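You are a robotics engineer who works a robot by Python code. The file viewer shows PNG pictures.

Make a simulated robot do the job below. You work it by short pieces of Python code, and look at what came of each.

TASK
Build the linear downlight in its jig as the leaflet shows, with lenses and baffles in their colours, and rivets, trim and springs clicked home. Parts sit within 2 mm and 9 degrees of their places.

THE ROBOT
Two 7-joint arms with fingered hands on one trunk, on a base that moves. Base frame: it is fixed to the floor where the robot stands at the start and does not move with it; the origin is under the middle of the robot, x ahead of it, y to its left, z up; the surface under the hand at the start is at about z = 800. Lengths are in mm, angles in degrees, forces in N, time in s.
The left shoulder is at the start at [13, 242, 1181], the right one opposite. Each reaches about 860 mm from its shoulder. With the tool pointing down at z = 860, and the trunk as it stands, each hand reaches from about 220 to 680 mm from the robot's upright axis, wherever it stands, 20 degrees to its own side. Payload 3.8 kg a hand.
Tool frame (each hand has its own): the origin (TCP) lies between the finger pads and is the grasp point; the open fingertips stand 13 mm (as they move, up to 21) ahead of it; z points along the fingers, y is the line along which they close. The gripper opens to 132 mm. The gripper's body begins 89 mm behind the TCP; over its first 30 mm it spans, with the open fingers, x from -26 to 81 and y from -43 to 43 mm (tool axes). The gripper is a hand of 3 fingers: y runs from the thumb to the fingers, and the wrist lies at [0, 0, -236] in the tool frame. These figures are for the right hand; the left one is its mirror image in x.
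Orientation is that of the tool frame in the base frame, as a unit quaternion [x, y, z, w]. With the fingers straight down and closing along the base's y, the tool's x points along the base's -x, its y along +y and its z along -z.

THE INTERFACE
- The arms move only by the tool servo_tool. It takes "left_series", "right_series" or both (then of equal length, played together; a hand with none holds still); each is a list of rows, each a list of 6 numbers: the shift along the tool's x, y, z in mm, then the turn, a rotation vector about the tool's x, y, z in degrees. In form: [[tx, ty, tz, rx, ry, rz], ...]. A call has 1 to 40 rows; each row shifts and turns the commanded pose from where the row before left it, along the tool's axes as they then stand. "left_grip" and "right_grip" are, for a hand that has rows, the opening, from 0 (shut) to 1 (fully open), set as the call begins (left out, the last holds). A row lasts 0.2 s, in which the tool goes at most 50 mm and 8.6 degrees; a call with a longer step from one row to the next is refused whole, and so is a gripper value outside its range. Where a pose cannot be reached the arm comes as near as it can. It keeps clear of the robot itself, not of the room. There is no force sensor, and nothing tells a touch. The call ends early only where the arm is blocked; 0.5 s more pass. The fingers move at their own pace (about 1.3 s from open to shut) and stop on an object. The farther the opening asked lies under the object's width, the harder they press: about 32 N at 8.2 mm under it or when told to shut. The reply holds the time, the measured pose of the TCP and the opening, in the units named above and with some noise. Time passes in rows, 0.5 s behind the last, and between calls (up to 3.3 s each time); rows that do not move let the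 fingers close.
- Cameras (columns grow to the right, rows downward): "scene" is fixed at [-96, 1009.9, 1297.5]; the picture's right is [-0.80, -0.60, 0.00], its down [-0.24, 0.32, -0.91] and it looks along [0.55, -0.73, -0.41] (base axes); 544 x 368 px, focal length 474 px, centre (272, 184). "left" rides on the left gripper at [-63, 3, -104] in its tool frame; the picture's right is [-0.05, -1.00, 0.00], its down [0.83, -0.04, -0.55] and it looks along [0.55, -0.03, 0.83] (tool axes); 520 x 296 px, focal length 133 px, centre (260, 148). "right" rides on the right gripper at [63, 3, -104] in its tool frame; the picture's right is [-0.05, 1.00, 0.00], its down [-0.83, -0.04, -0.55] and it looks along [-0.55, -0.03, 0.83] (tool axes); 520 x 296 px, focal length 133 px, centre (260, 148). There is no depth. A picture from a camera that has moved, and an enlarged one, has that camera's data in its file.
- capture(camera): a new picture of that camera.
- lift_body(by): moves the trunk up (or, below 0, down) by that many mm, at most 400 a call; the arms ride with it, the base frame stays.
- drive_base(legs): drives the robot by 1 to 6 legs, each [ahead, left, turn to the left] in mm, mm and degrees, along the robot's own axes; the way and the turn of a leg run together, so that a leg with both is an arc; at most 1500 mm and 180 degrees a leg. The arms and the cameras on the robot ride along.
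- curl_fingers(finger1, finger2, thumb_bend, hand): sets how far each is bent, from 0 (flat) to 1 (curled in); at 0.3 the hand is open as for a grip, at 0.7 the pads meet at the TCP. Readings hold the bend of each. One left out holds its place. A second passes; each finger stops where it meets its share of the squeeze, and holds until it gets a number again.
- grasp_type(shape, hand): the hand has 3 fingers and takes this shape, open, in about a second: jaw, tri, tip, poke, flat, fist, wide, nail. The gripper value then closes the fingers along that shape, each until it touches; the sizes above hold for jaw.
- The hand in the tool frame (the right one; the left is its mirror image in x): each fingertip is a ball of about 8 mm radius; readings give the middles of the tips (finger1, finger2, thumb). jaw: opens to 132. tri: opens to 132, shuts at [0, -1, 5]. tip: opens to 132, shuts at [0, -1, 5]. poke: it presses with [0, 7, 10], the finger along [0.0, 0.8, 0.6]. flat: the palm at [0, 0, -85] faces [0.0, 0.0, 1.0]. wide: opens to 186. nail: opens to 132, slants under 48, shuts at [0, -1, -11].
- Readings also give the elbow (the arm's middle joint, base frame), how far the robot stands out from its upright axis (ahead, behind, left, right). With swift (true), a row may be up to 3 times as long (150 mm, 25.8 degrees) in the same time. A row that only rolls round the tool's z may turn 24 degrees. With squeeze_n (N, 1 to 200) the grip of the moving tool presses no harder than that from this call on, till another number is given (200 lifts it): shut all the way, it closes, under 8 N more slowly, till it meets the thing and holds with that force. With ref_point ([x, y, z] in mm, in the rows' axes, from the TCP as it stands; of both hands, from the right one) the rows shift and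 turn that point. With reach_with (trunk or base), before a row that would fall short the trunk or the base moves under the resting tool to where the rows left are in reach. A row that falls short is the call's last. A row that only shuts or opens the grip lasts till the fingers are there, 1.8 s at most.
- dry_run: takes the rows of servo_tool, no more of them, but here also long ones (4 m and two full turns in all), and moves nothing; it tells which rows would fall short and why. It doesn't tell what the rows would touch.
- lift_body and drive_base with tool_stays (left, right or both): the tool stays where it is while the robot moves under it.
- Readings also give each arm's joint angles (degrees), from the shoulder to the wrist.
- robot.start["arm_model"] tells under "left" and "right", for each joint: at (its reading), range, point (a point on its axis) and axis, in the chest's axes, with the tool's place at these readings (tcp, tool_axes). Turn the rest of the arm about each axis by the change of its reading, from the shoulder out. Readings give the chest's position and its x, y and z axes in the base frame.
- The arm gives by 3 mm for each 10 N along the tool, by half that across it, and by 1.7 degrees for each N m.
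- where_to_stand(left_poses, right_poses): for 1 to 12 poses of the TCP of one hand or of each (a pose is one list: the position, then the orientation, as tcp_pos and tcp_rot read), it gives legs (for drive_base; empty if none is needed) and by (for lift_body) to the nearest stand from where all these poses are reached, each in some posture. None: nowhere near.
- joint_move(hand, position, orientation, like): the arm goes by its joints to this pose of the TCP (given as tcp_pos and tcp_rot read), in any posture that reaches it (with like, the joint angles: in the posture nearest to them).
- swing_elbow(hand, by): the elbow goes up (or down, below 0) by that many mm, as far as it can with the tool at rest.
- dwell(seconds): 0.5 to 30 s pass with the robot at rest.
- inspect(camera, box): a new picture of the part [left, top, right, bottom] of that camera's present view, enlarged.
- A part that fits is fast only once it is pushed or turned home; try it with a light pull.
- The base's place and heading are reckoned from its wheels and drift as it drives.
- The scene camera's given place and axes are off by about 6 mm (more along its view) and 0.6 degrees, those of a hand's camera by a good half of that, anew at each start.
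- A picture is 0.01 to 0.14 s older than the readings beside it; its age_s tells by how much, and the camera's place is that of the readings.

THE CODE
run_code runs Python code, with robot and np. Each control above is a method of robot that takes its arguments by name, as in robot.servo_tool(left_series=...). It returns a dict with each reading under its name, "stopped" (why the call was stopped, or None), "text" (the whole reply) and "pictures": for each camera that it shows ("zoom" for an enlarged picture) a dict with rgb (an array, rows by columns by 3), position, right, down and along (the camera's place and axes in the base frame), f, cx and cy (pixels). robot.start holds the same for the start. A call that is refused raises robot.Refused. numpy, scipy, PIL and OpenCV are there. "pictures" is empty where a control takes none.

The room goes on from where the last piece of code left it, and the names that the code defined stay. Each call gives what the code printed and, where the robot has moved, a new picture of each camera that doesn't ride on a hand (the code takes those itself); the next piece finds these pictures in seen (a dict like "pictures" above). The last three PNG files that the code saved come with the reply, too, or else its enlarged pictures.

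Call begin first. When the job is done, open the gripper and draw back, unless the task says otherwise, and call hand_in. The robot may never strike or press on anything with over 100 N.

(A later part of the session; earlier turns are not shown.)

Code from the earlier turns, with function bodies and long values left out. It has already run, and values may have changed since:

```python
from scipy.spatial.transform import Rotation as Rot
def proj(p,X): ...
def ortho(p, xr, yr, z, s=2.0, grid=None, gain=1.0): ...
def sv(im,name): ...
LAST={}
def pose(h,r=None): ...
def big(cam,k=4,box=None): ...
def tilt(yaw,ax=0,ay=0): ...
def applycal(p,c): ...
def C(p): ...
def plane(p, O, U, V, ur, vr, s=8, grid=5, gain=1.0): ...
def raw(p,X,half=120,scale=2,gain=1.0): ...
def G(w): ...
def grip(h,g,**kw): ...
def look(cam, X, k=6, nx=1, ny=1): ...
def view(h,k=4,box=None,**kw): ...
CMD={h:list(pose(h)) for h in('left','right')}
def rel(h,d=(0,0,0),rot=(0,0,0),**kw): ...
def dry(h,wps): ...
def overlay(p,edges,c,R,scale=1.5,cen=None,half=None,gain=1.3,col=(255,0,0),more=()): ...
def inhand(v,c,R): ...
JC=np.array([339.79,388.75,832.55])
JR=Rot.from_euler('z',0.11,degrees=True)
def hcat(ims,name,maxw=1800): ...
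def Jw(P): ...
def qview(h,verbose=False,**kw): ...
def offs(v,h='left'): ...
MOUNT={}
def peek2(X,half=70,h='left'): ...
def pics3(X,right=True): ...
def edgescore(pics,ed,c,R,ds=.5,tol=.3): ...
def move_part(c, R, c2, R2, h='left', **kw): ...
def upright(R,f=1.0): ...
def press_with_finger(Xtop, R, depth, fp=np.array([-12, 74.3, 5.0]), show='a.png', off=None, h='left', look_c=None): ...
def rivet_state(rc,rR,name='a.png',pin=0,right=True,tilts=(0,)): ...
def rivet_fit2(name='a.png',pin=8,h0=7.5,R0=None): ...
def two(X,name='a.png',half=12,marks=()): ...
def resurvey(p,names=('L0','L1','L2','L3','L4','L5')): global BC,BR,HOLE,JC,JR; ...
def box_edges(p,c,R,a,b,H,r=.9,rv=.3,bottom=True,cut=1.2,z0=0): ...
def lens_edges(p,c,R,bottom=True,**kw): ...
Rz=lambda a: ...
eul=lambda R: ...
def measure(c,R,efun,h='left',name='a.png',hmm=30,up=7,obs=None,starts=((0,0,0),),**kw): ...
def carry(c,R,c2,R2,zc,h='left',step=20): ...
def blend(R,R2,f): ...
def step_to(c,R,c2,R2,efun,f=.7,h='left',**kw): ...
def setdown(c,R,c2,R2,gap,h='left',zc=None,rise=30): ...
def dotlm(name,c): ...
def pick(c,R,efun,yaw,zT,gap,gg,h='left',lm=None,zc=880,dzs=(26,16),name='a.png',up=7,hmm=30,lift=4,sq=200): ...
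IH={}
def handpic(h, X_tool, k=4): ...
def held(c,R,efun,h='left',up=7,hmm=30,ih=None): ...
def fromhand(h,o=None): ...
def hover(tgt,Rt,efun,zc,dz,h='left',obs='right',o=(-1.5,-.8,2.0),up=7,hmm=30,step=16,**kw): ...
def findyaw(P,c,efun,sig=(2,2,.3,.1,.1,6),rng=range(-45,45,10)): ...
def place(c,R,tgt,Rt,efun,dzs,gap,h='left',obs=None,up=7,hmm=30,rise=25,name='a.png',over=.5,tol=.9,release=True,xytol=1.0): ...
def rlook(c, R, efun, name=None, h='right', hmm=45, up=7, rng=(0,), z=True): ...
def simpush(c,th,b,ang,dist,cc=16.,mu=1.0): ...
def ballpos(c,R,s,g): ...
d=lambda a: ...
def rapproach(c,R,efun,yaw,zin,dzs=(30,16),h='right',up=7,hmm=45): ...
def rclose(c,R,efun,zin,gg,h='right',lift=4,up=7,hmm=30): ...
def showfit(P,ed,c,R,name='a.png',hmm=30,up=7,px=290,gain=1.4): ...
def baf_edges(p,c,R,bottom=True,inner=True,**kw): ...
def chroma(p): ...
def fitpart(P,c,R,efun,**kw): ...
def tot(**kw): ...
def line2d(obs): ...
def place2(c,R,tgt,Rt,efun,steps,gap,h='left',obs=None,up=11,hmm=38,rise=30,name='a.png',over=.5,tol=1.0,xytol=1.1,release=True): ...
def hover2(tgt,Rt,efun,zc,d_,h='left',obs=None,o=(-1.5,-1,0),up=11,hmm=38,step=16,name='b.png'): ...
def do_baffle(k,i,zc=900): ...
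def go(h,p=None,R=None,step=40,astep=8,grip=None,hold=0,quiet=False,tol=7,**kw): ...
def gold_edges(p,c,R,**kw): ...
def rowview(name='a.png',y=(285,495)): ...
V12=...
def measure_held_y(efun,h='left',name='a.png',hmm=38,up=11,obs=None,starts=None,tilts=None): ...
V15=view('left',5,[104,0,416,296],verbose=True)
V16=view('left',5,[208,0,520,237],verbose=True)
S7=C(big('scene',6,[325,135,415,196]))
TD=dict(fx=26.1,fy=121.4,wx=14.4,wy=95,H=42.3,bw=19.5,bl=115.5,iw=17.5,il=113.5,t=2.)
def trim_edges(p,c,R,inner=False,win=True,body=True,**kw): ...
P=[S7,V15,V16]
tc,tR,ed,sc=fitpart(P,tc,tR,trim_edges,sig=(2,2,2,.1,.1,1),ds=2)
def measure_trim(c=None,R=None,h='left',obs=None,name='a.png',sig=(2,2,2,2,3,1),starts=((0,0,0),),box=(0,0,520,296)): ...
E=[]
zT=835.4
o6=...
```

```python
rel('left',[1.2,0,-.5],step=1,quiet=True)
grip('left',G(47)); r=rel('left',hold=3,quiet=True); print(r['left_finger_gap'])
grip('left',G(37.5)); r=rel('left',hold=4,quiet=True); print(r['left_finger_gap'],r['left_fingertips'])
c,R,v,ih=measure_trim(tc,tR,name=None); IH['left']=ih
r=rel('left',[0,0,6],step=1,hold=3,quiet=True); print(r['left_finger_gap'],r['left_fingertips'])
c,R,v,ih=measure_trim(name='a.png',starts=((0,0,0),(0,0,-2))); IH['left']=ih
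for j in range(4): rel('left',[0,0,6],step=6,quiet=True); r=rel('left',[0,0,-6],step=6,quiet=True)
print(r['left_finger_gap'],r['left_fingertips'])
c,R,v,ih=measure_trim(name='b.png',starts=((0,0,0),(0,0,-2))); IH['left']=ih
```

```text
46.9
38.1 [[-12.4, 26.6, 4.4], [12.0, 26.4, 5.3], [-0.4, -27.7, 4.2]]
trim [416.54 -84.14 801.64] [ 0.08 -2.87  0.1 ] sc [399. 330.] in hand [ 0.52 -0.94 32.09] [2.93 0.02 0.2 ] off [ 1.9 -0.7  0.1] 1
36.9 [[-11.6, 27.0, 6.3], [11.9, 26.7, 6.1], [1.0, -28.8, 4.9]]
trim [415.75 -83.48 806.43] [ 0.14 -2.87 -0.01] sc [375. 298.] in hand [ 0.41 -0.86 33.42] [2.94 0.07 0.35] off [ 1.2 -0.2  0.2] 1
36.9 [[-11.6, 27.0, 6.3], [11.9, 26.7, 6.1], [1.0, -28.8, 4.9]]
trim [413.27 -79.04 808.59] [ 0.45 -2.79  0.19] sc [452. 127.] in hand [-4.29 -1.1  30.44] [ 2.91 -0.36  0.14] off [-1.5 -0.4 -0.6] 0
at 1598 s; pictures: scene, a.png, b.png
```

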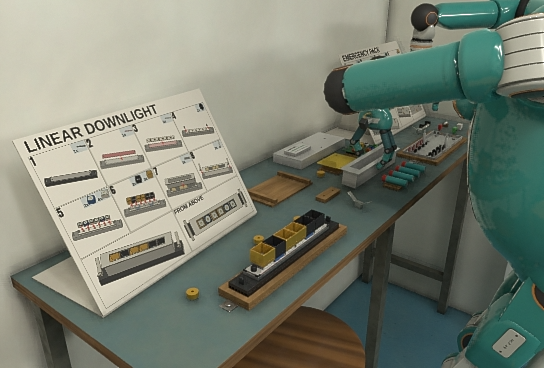

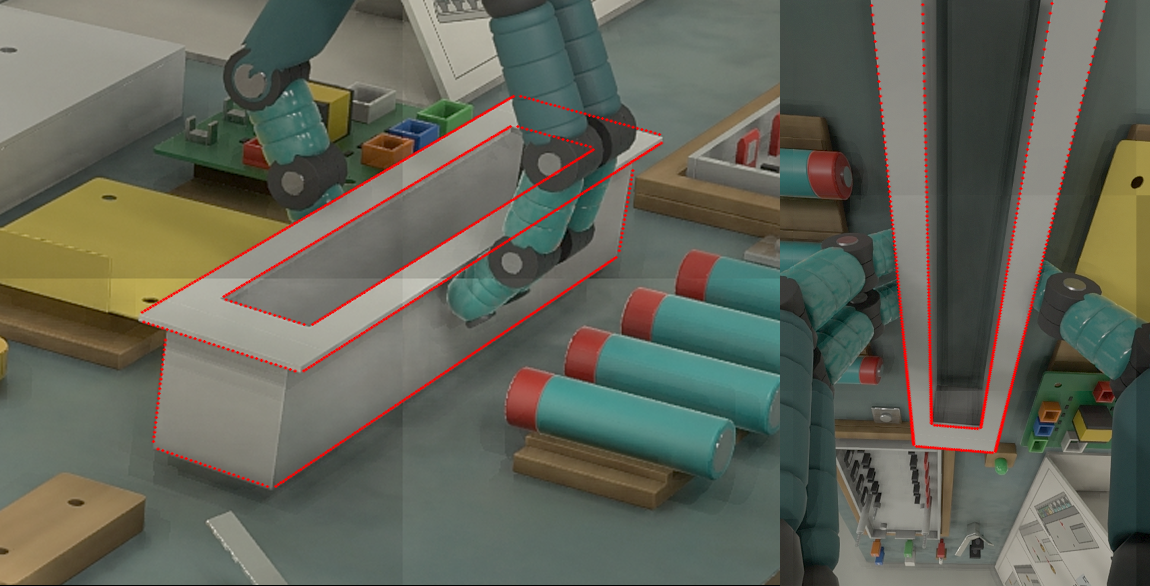

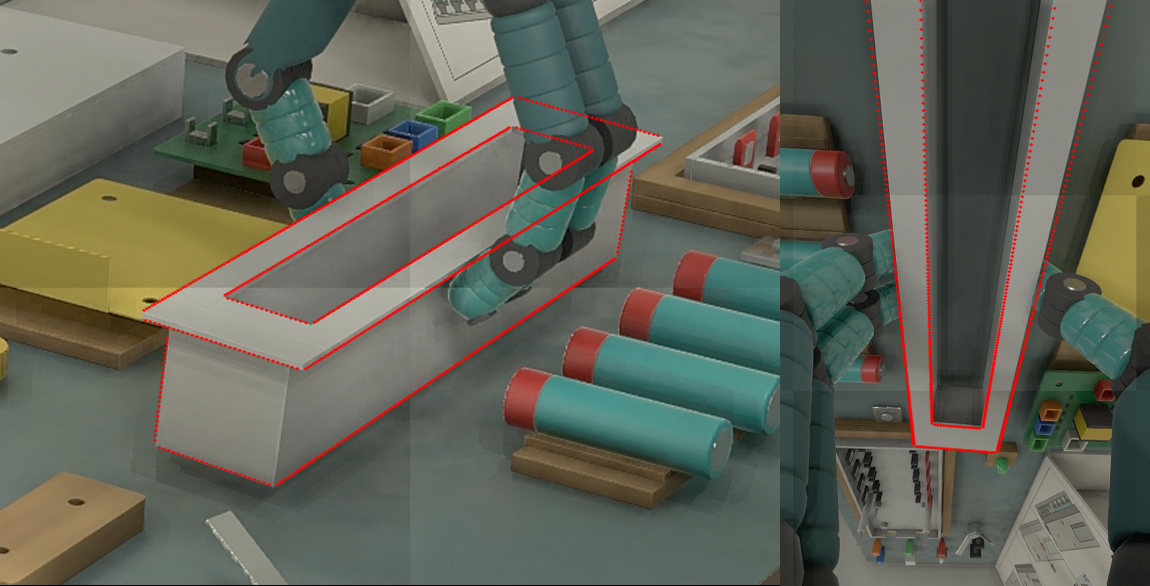

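```python
IH['left']=(np.array([.41,-.86,33.42]),Rot.from_euler('xyz',[2.94,.07,.35],degrees=True)*tilt(90).inv())
c,R=fromhand('left',np.array([1.2,-.3,.3])); print(c,eul(R))
move_part(c,R,np.r_[c[:2],884],R,step=6,quiet=True); c=np.r_[c[:2],884]
TT=np.r_[JC[:2],826.5]; print(TT,eul(JR))
move_part(c,R,np.r_[TT[:2],884],JR,step=14,astep=1,hold=3,quiet=True); print(LAST['left_finger_gap'],LAST['left_joint angles'])
go('right',(380,-100,950),tilt(20),step=30,quiet=True); go('right',(340,110,900),tilt(90),step=30,grip=1.0,hold=3)
c,R,v,ih=measure_trim(obs='right',starts=((0,0,0),(0,0,-2),(0,2,0),(0,-2,0))); IH['left']=ih; print((c-TT).round(2),eul(R*JR.inv()).round(2))
```

```text
[415.7  -83.57 806.49] [ 0.12 -2.81 -0.18]
[340.06 389.02 826.5 ] [ 0.    0.   -0.17]
36.9 [51.9, 97.1, -51.5, 121.1, -85.5, 77.8, 39.5]
trim [338.91 387.39 883.12] [-0.1  -0.38 -0.06] sc [339. 325.  93.] in hand [ 0.08 -1.26 33.57] [ 3.36 -0.06  0.36] off [-0.3 -2.1 -0.5] 3
[-1.15 -1.63 56.62] [-0.1  -0.38  0.12]
at 1615 s; pictures: scene, a.png
```

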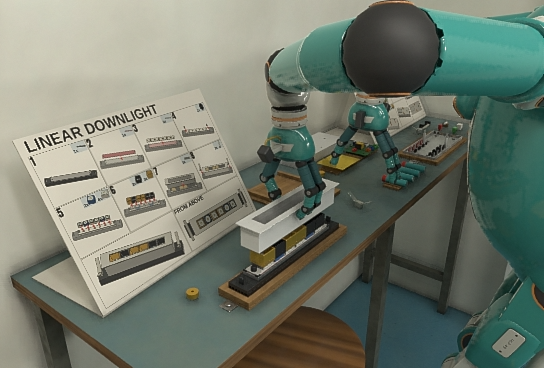

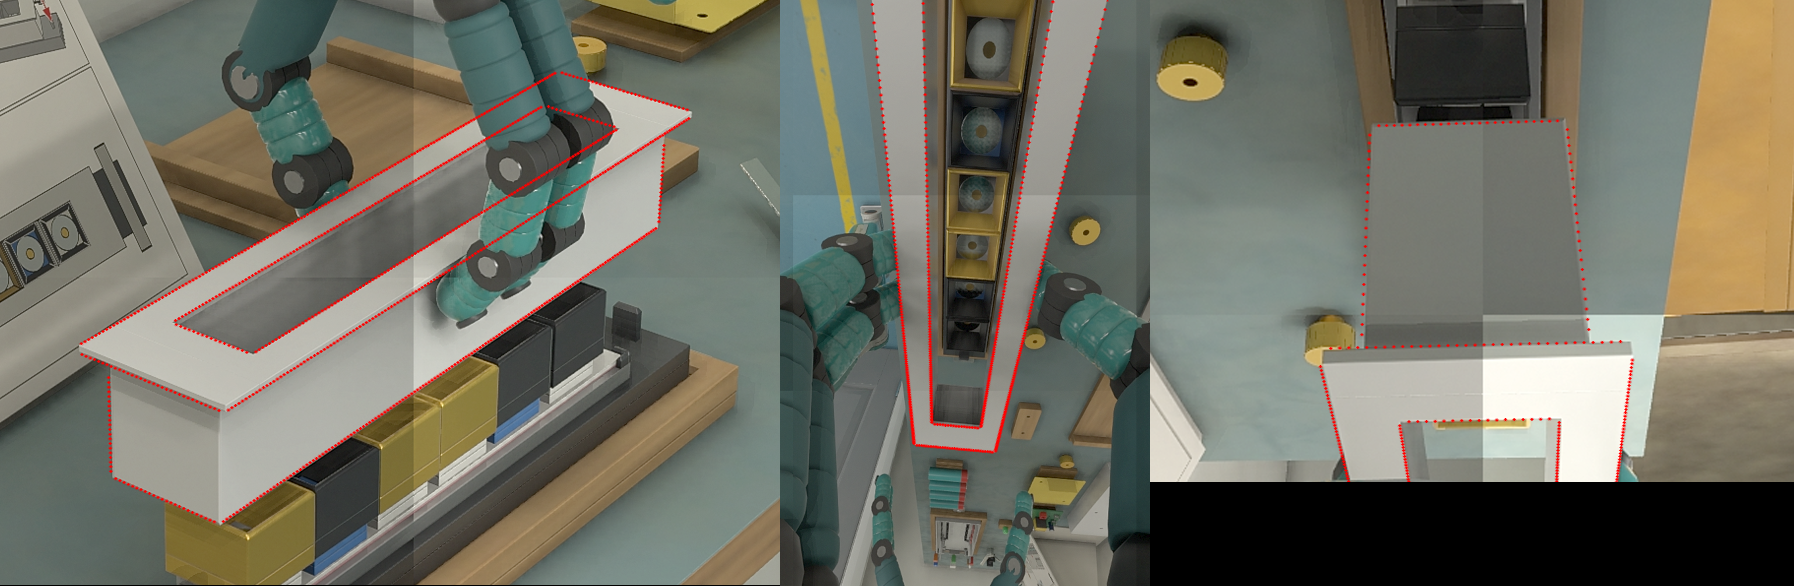

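```python
cur=lambda c,R,h='left':(CMD[h][1].inv().apply(c-CMD[h][0]),CMD[h][1].inv()*R)
KT=[cur(c,R)]
def trim_to(z,step=3,hold=2,h='left',d=(0,0)):
    K=KT[-3:]; w=np.linspace(1,2,len(K)); m=np.average([k[0] for k in K],0,w); mr=Rot.concatenate([k[1] for k in K]).mean(weights=w)
    Rh=JR*mr.inv(); go(h,np.r_[TT[:2]+d,z]-Rh.apply(m),Rh,step=step,astep=1,hold=hold,quiet=True)
def trim_look(name='a.png'):
    global c,R
    c,R,v,ih=measure_trim(obs='right',starts=((0,0,0),(0,0,1.5)),name=name); IH['left']=ih; KT.append(cur(c,R)); e=eul(R*JR.inv())
    print('   err',(c-TT).round(2),e.round(2),'ends x',[(c+R.apply([0,s*113,0])-Jw([0,s*113,0]))[0].round(2) for s in (1,-1)])
trim_to(876); trim_look(None)
trim_to(870); trim_look()
```

```text
trim [340.61 389.15 876.34] [ 0.31 -0.08 -0.06] sc [362. 335. 149.] in hand [ 0.03 -1.18 33.39] [ 3.27 -0.07  0.33] off [ 0.2 -2.2 -0.3] 3
   err [ 0.55  0.12 49.84] [ 0.31 -0.08  0.11] ends x [np.float64(0.32), np.float64(0.78)]
trim [339.26 390.01 870.35] [ 0.38 -0.14 -0.05] sc [356. 332. 187.] in hand [-0.11 -1.19 33.33] [ 3.31 -0.17  0.31] off [-0.8 -1.5 -0.1] 2
   err [-0.8   0.99 43.85] [ 0.38 -0.14  0.12] ends x [np.float64(-1.04), np.float64(-0.56)]
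at 1619 s; pictures: scene, a.png
```

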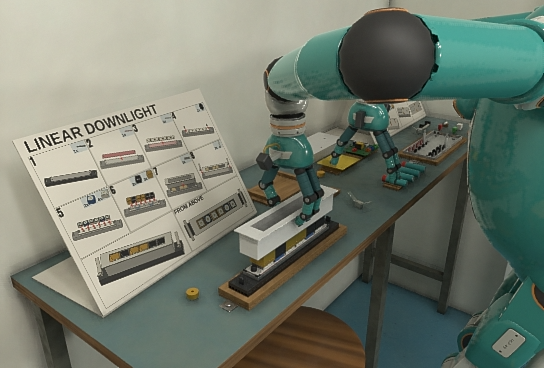

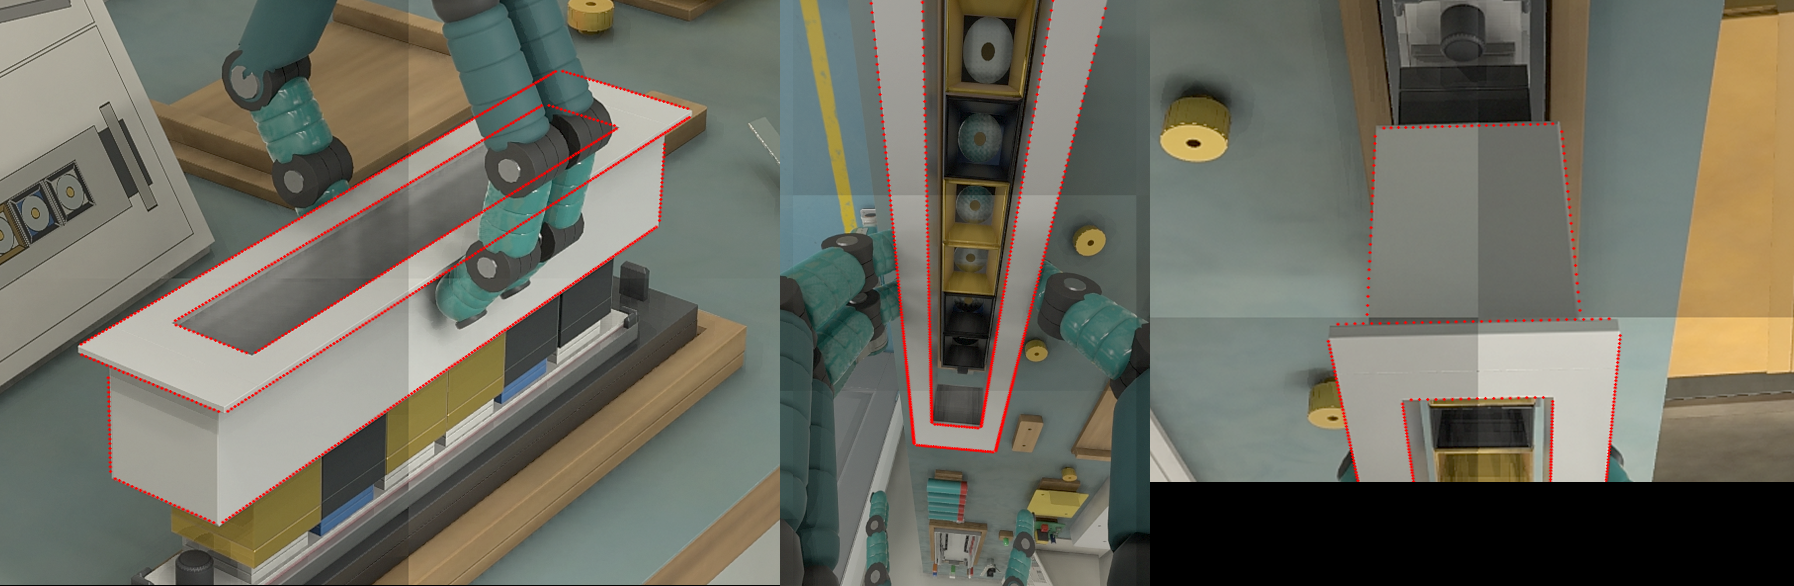

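```python
for z in (860,849,841):
    trim_to(z,step=2.5); trim_look(None if z>841 else 'a.png')
    assert abs(c[2]-z)<2.0
```

```text
trim [340.13 388.89 860.27] [ 0.06  0.2  -0.58] sc [354. 340. 198.] in hand [ 0.2  -1.28 33.48] [ 3.42 -0.14  0.33] off [-0.2 -1.8  0.1] 3
   err [ 0.07 -0.13 33.77] [ 0.06  0.2  -0.4 ] ends x [np.float64(0.87), np.float64(-0.73)]
trim [340.4  389.46 848.65] [-0.27  0.15 -0.3 ] sc [364. 315. 216.] in hand [-0.15 -1.17 33.38] [ 3.34 -0.11  0.34] off [ 0.2 -1.4 -0.5] 3
   err [ 0.34  0.44 22.15] [-0.27  0.16 -0.12] ends x [np.float64(0.59), np.float64(0.1)]
trim [339.63 388.8  840.48] [-0.16  0.27 -0.23] sc [397. 317. 296.] in hand [-0.11 -1.06 33.26] [ 3.05 -0.2   0.3 ] off [-0.5 -1.8 -0.9] 2
   err [-0.43 -0.22 13.98] [-0.15  0.27 -0.06] ends x [np.float64(-0.31), np.float64(-0.54)]
at 1627 s; pictures: scene, a.png
```

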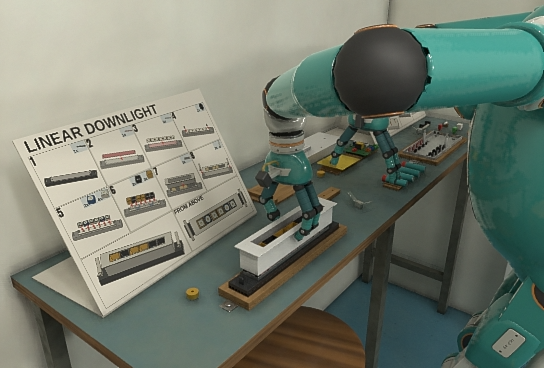

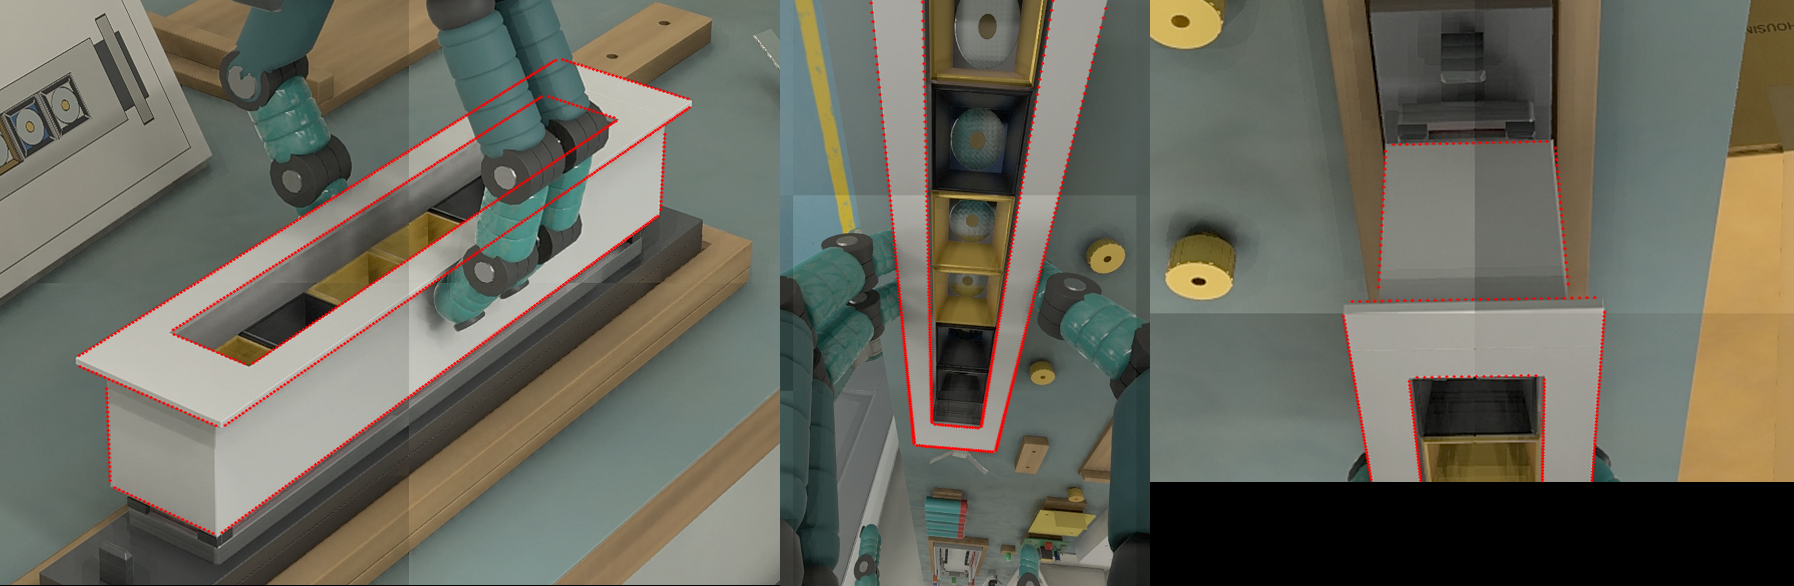

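```python
trim_to(839,step=1.5,hold=0); trim_to(834,step=1.2); trim_look(None)
if abs(c[2]-834)<1.3 and abs(eul(R)[0])<.7:
    trim_to(829,step=1.2); trim_look(None)
    if abs(c[2]-829)<1.3 and abs(eul(R)[0])<.7:
        trim_to(825.5,step=1); trim_look('a.png')
else: trim_look('a.png')
```

```text
trim [340.56 389.27 833.54] [ 0.92  0.07 -0.04] sc [383. 149. 292.] in hand [-0.56 -0.55 32.55] [ 2.84 -1.16 -0.08] off [ 0.7 -1.9 -1.8] 2
   err [0.5  0.24 7.04] [0.92 0.06 0.13] ends x [np.float64(0.24), np.float64(0.76)]
trim [340.55 389.26 833.59] [ 0.89  0.1  -0.04] sc [383. 144. 291.] in hand [-0.57 -0.49 32.55] [ 2.8  -1.13 -0.09] off [ 0.7 -1.9 -1.8] 2
   err [0.49 0.23 7.09] [0.89 0.1  0.14] ends x [np.float64(0.23), np.float64(0.76)]
at 1631 s; pictures: scene, a.png
```

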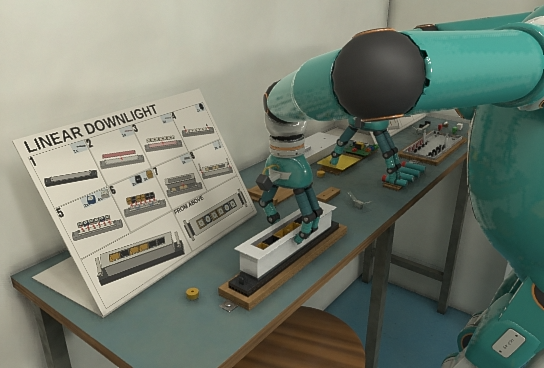

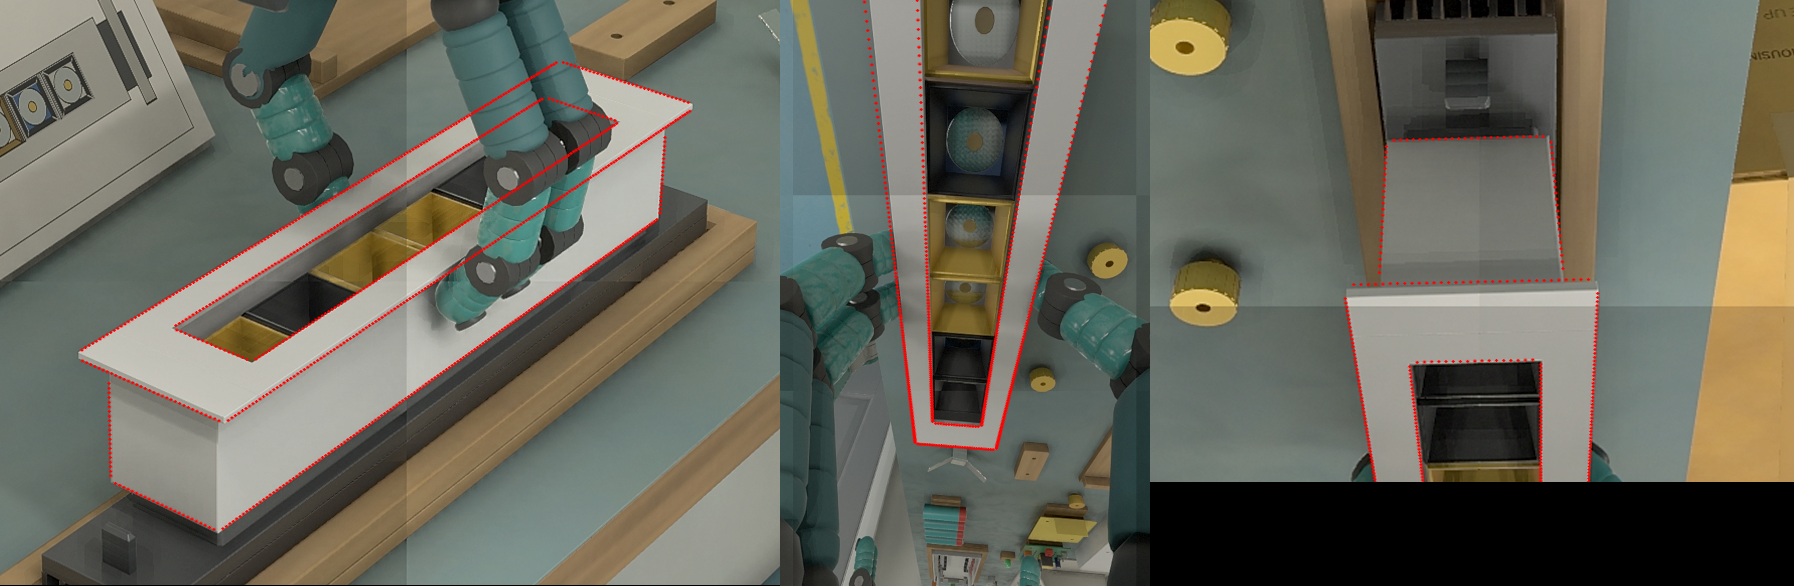

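```python
def sideview(xf,name='b.png',zr=(815,880),s=6.3):
    a=C(big('scene',6,[226,205,340,300]))
    i1=plane(a,(xf,0,0),(0,-1,0),(0,0,1),(-530,-250),zr,s,5,1.5)
    i2=plane(a,(0,Jw([0,115.8,0])[1],0),(-1,0,0),(0,0,1),(-375,-305),zr,s,5,1.5)
    sv(np.vstack([i1,np.pad(i2,((0,0),(0,i1.shape[1]-i2.shape[1]),(0,0)))]),name); return a
a=sideview(c[0]-19.7); print(LAST['left_fingertips'],LAST['left_finger_gap'],pose('left')[0]-CMD['left'][0])
q=C(big('left',3,[104,0,416,296])); T,Rt=CMD['left']; q['position']=T+Rt.apply(MOUNT['left'][0]); q['right'],q['down'],q['along']=(Rt*MOUNT['left'][1]).as_matrix().T
f=fitpart([q],T+Rt.apply([0,-1.1,33.3]),Rt*Rot.from_euler('xyz',[3.2,-.1,.3],degrees=True)*tilt(90).inv(),trim_edges,ds=2,sig=(1,2,2,2,3,1),wins=((3,2),(1.5,1),(.8,.5),(.5,.4)))
print('hand only',Rt.inv().apply(f[0]-T),eul(Rt.inv()*f[1]*tilt(90)),f[3])
```

```text
[[-11.6, 27.0, 6.3], [11.9, 26.7, 6.1], [1.0, -28.8, 4.9]] 36.9 [ 0.5  -2.22 -1.79]
hand only [-0.55 -1.37 33.53] [ 3.42 -0.7   0.09] [271.9349260501989]
at 1631 s; pictures: b.png
```

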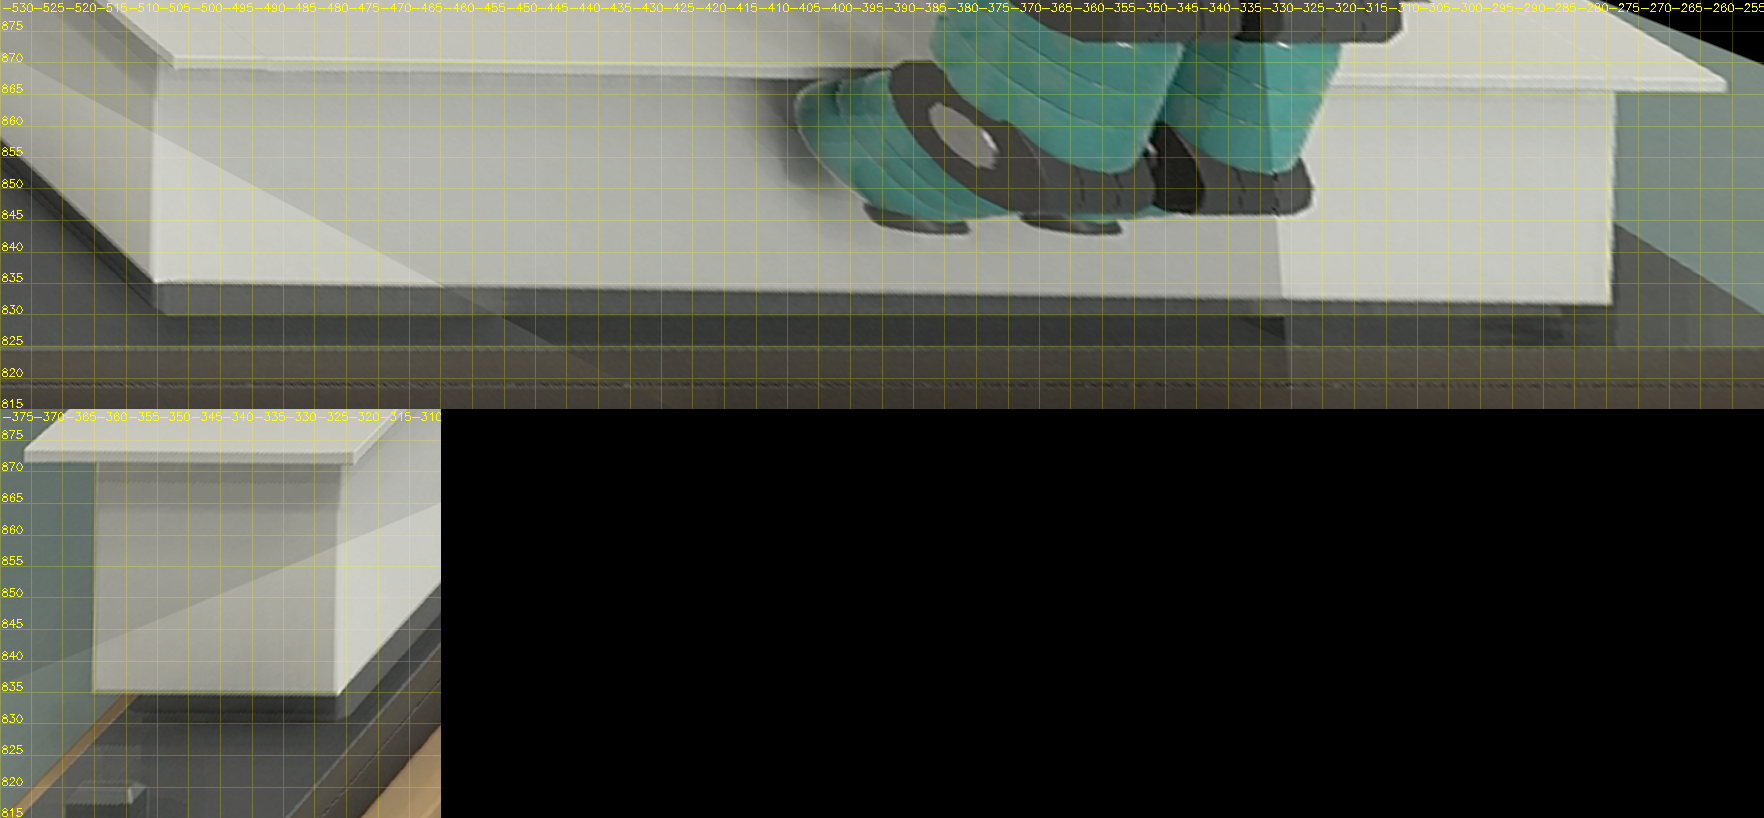

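```python
rel('left',[0,0,-2],step=1,hold=2,quiet=True); trim_look(None); a=sideview(c[0]-19.7)
```

```text
trim [340.55 389.22 831.88] [0.85 0.1  0.05] sc [374. 181. 269.] in hand [-0.46 -0.68 33.06] [ 2.92 -0.99 -0.11] off [ 0.6 -1.9 -1. ] 2
   err [0.49 0.2  5.38] [0.85 0.1  0.23] ends x [np.float64(0.05), np.float64(0.94)]
at 1633 s; pictures: scene, b.png
```

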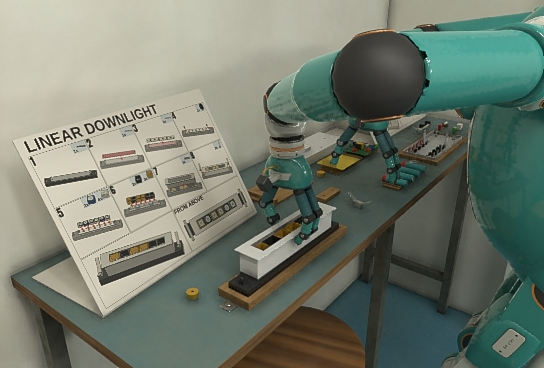

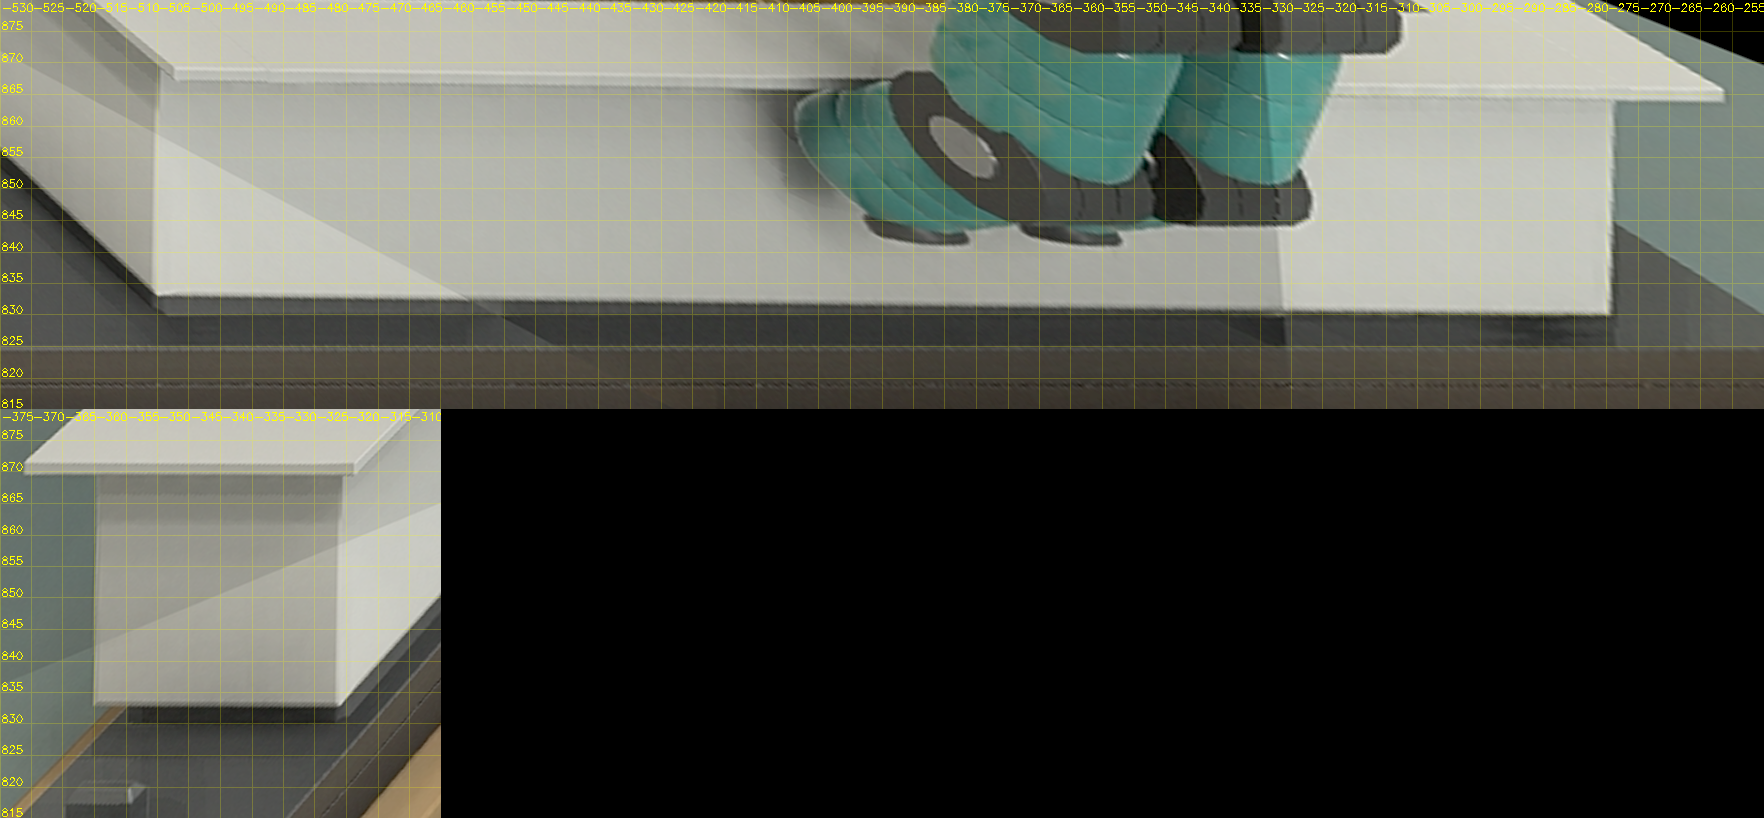

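```python
move_part(c,R,np.r_[TT[:2]+[.1,0],830.5],blend(R,JR,.9),step=1,astep=.5,hold=2,quiet=True); trim_look(None)
rel('left',[0,0,825.8-c[2]],step=1,hold=3,quiet=True); trim_look('a.png'); a=sideview(c[0]-19.7)
```

```text
trim [339.87 389.1  830.03] [-0.31  0.32 -0.13] sc [358. 236. 320.] in hand [-0.1  -0.86 33.39] [ 2.73 -0.45  0.18] off [ 0.2 -1.5 -1.1] 2
   err [-0.2   0.07  3.53] [-0.31  0.32  0.04] ends x [np.float64(-0.28), np.float64(-0.11)]
trim [339.41 389.03 827.51] [0.1  0.05 0.01] sc [394. 259. 228.] in hand [-0.64 -1.04 32.95] [ 3.12 -0.85  0.01] off [-0.4 -2.2  0.2] 2
   err [-0.66  0.01  1.01] [0.1  0.05 0.19] ends x [np.float64(-1.03), np.float64(-0.28)]
at 1637 s; pictures: scene, a.png, b.png
```

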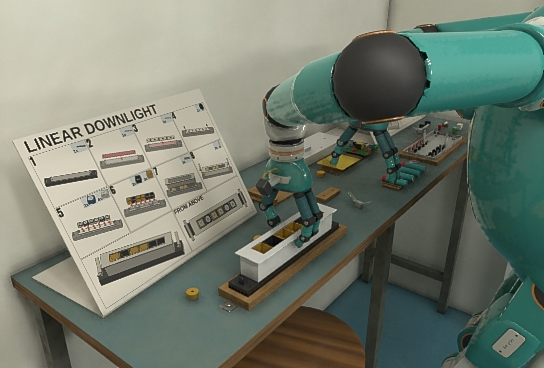

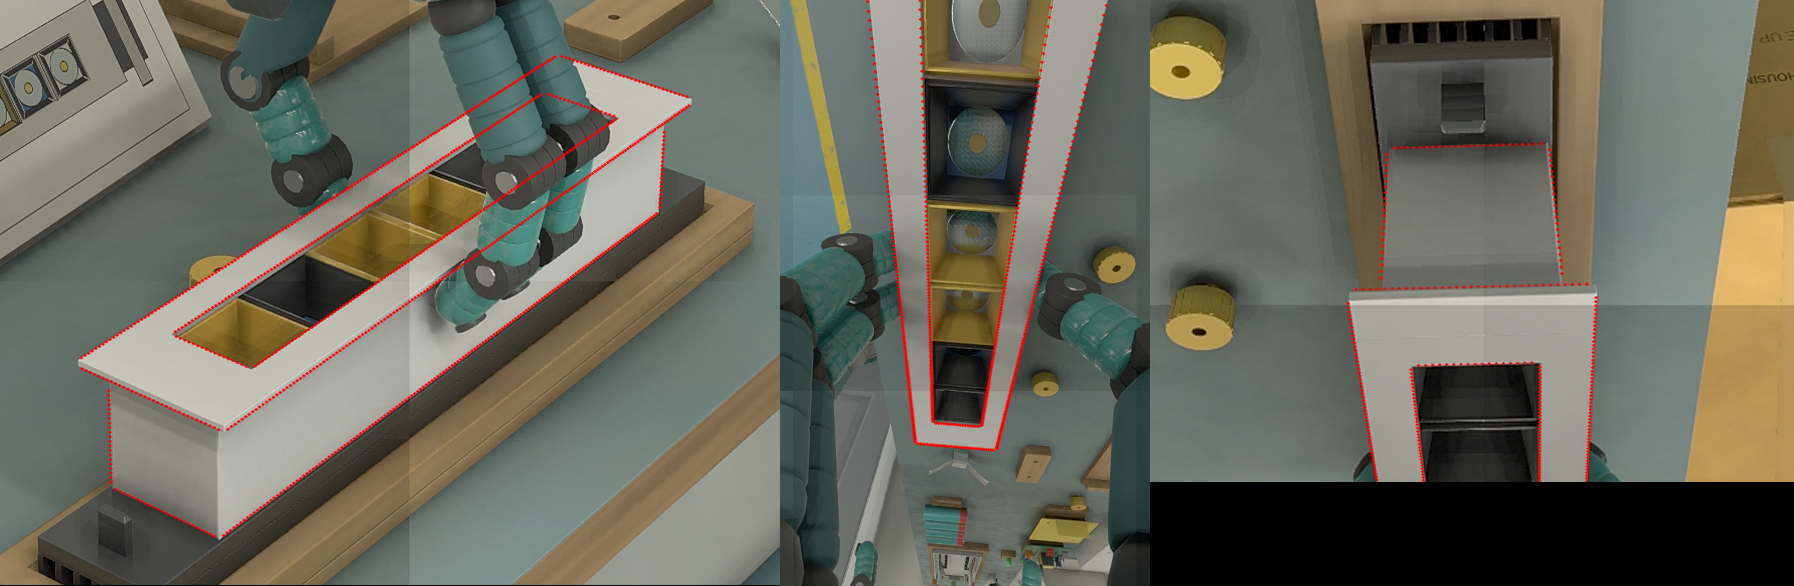

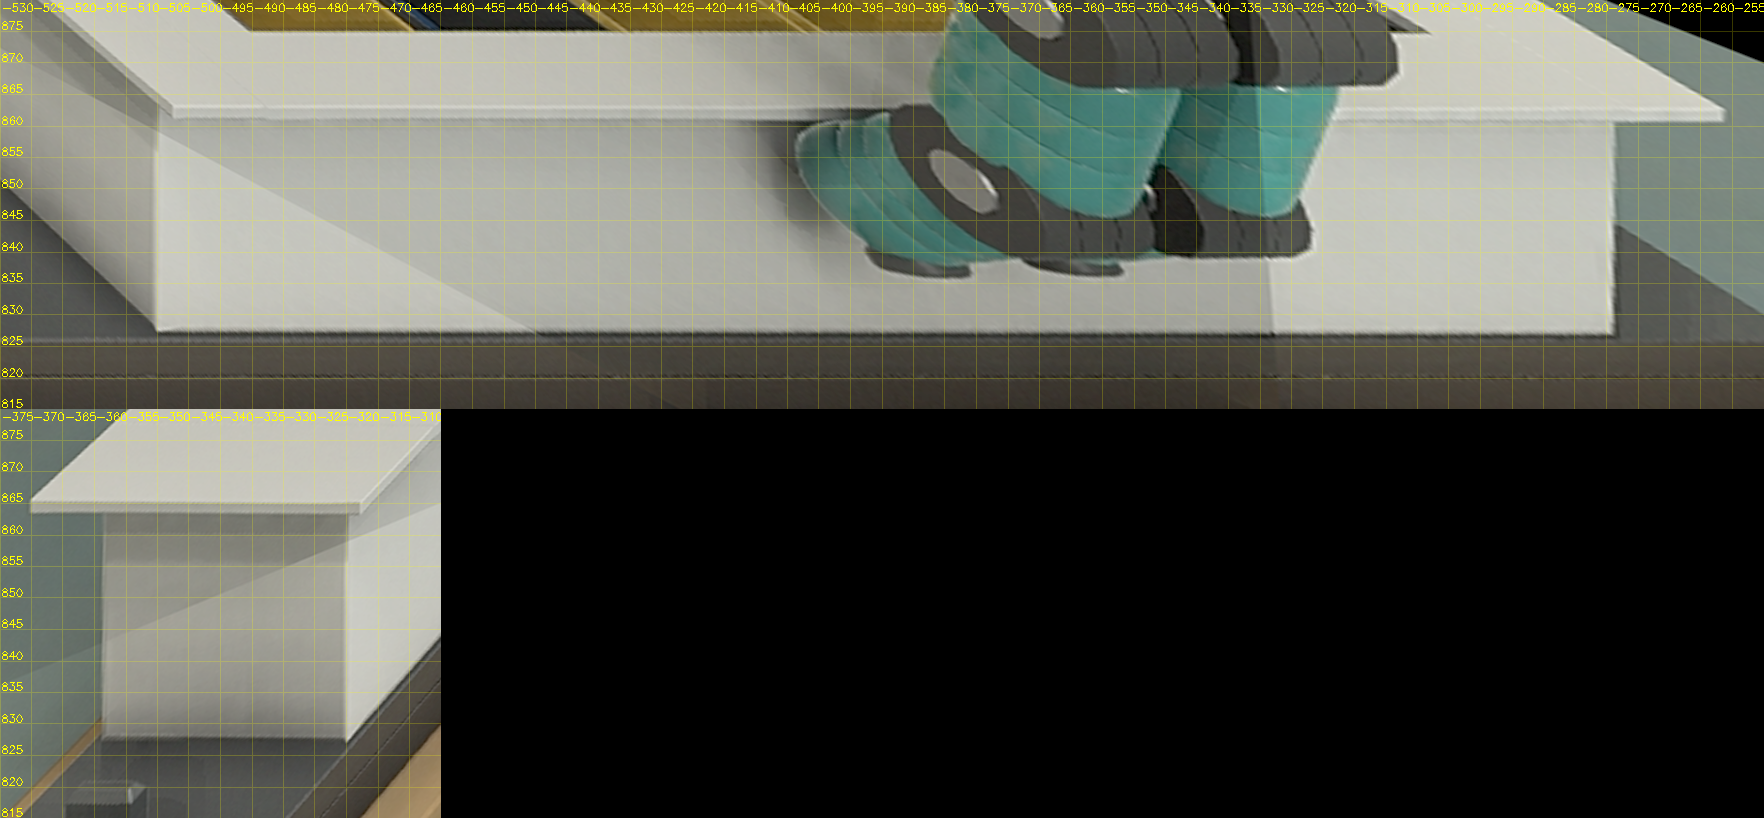

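```python
rel('left',[.5,0,.3],step=.5,hold=2,quiet=True)
grip('left',G(48)); rel('left',hold=1,quiet=True); grip('left',G(64)); rel('left',hold=3,quiet=True); rel('left',[-1,0,0],quiet=True)
rel('left',[0,0,45],step=4,hold=2,quiet=True)
c,R,v,ih=measure_trim(c,R,obs='right'); print((c-TT).round(2),eul(R*JR.inv()).round(2)); SB=sideview(320.4)
```

```text
trim [339.42 388.83 827.32] [ 0.05  0.48 -0.02] sc [444. 268. 288.] in hand [-1.3  -4.27 77.69] [ 2.74 -0.86  0.07] off [-0.5 -2.4 -0.4] 2
[-0.65 -0.19  0.82] [0.05 0.48 0.16]
at 1646 s; pictures: scene, a.png, b.png
```

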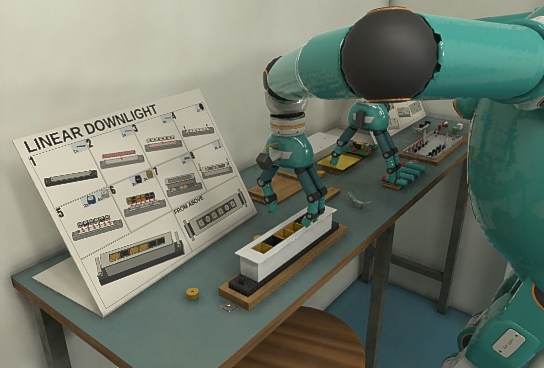

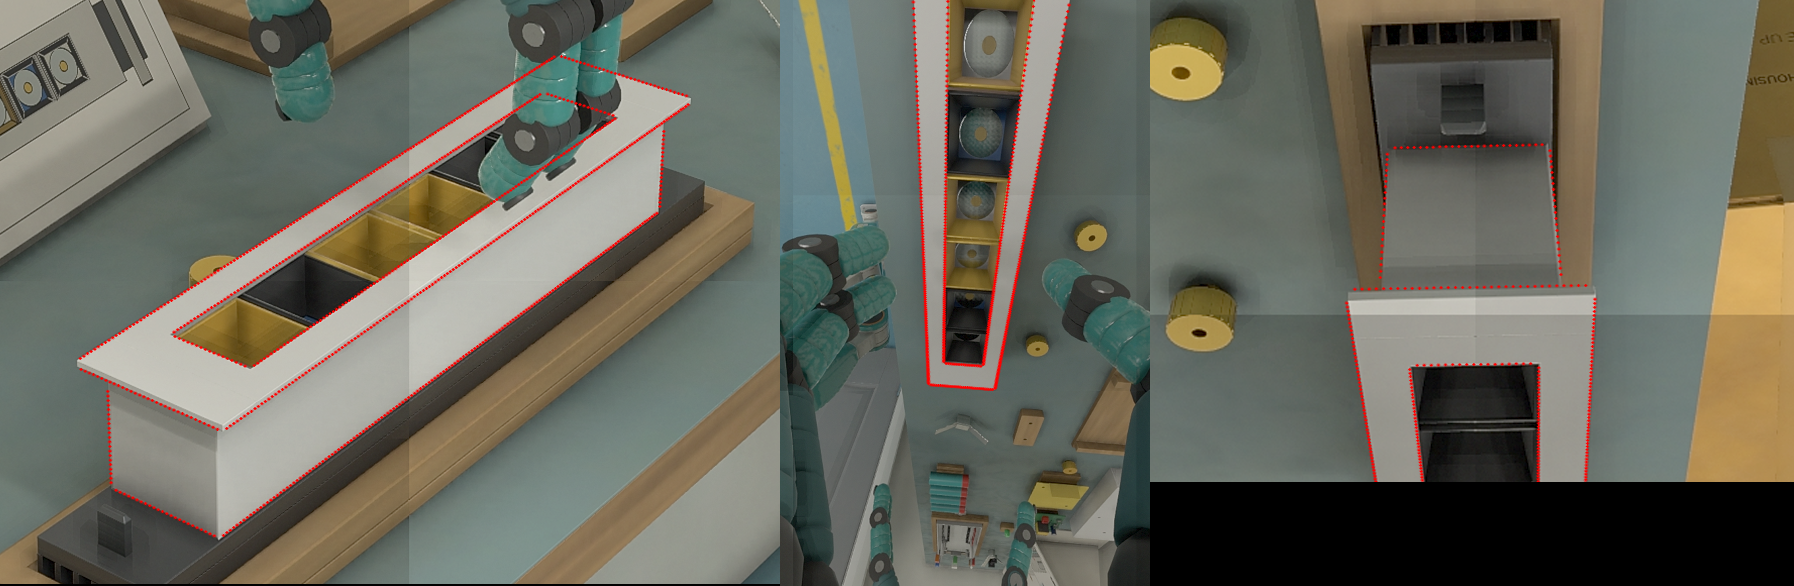

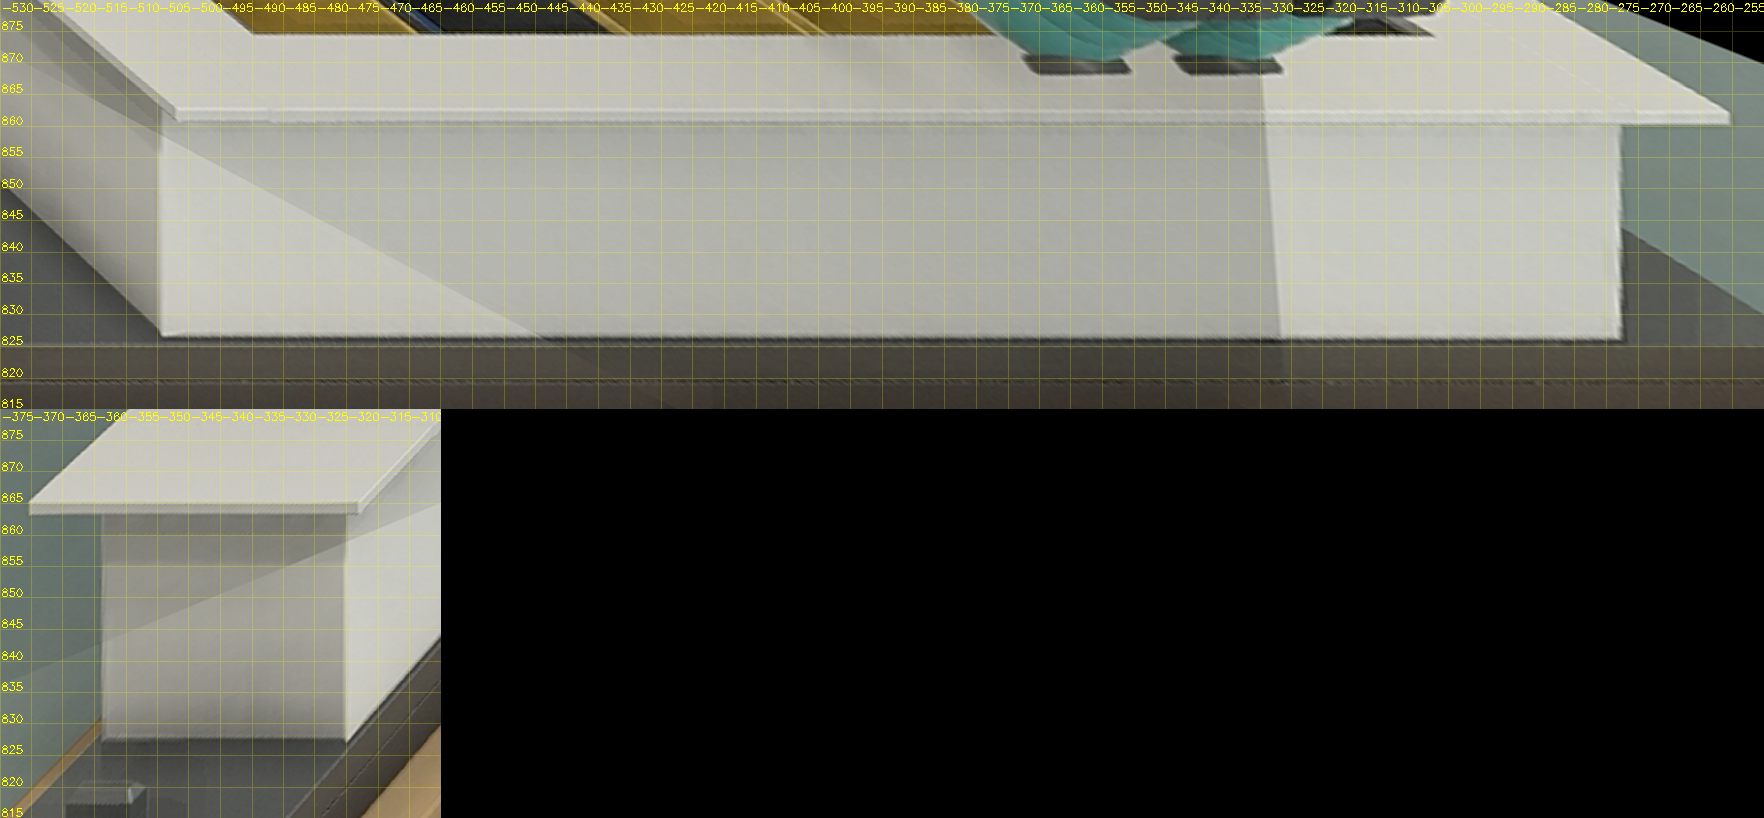

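```python
def trim_scene(c,R):
    a=look('scene',c+[0,0,21],nx=2,ny=2); c,R,ed,sc=fitpart([a],c,R,trim_edges,ds=2,sig=(.05,.05,2,2,.05,.05),wins=((1.5,1),(.8,.5),(.5,.4))); print('   scene-only trim',(c-TT).round(2),eul(R*JR.inv()).round(2),np.round(sc)); return a
o=offs(v)[:3]*[1,.7,1]
go('left',np.r_[c[:2],905]-o,tilt(90),step=10,grip=G(18),hold=8,quiet=True)
print(LAST['left_finger_gap'],LAST['left_fingertips'])
zt=869.3+15.2
go('left',np.r_[c[:2],zt+4]-o,step=3,hold=2,quiet=True); v=qview('left'); o=offs(v)[:3]; print(o); a0=trim_scene(c,R); ims=[raw(a0,c+[0,0,42],130,2.2,1.3)]
for dd in (3,7,11):
    go('left',np.r_[c[:2],zt-dd]-o,step=1.2,hold=3,quiet=True,tol=14); v=qview('left'); print(dd,(offs(v)[:3]-o).round(1),LAST['left_fingertips']); a1=trim_scene(c,R)
ims.append(raw(a1,c+[0,0,42],130,2.2,1.3))
go('left',np.r_[c[:2],zt+25]-o,step=3,hold=2,quiet=True)
hcat(ims,'c.png')
c,R,v,ih=measure_trim(c,R,obs='right'); print((c-TT).round(2),eul(R*JR.inv()).round(2)); SB2=sideview(320.4)
```

```text
17.7 [[-12.1, 16.3, 4.8], [11.7, 18.2, 5.2], [0.1, -17.5, 4.1]]
[-0.52 -2.6  -1.21]
   scene-only trim [-0.67 -0.02  0.85] [0.17 0.5  0.27] [441.]
3 [ 0.6 -0.   2.4] [[-12.6, 16.6, 5.7], [11.7, 18.2, 5.2], [0.1, -17.5, 4.1]]
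   scene-only trim [-0.45  0.15  1.21] [0.18 0.59 0.3 ] [430.]
7 [ 0.5 -0.   6.2] [[-12.6, 16.6, 5.7], [11.7, 18.2, 5.2], [0.1, -17.5, 4.1]]
   scene-only trim [-0.44  0.17  1.2 ] [0.19 0.6  0.31] [431.]
11 [ 0.4 -0.2  9.8] [[-12.6, 16.6, 5.7], [11.7, 18.2, 5.2], [0.1, -17.5, 4.1]]
   scene-only trim [-0.43  0.17  1.21] [0.2  0.62 0.32] [430.]
trim [339.76 388.63 827.4 ] [ 0.06  0.73 -0.07] sc [436. 221. 296.] in hand [ 1.69 -0.57 82.79] [-0.59  0.01  0.08] off [-0.5 -1.2 -0.5] 3
[-0.3 -0.4  0.9] [0.06 0.73 0.1 ]
at 1661 s; pictures: scene, c.png, a.png, b.png
```

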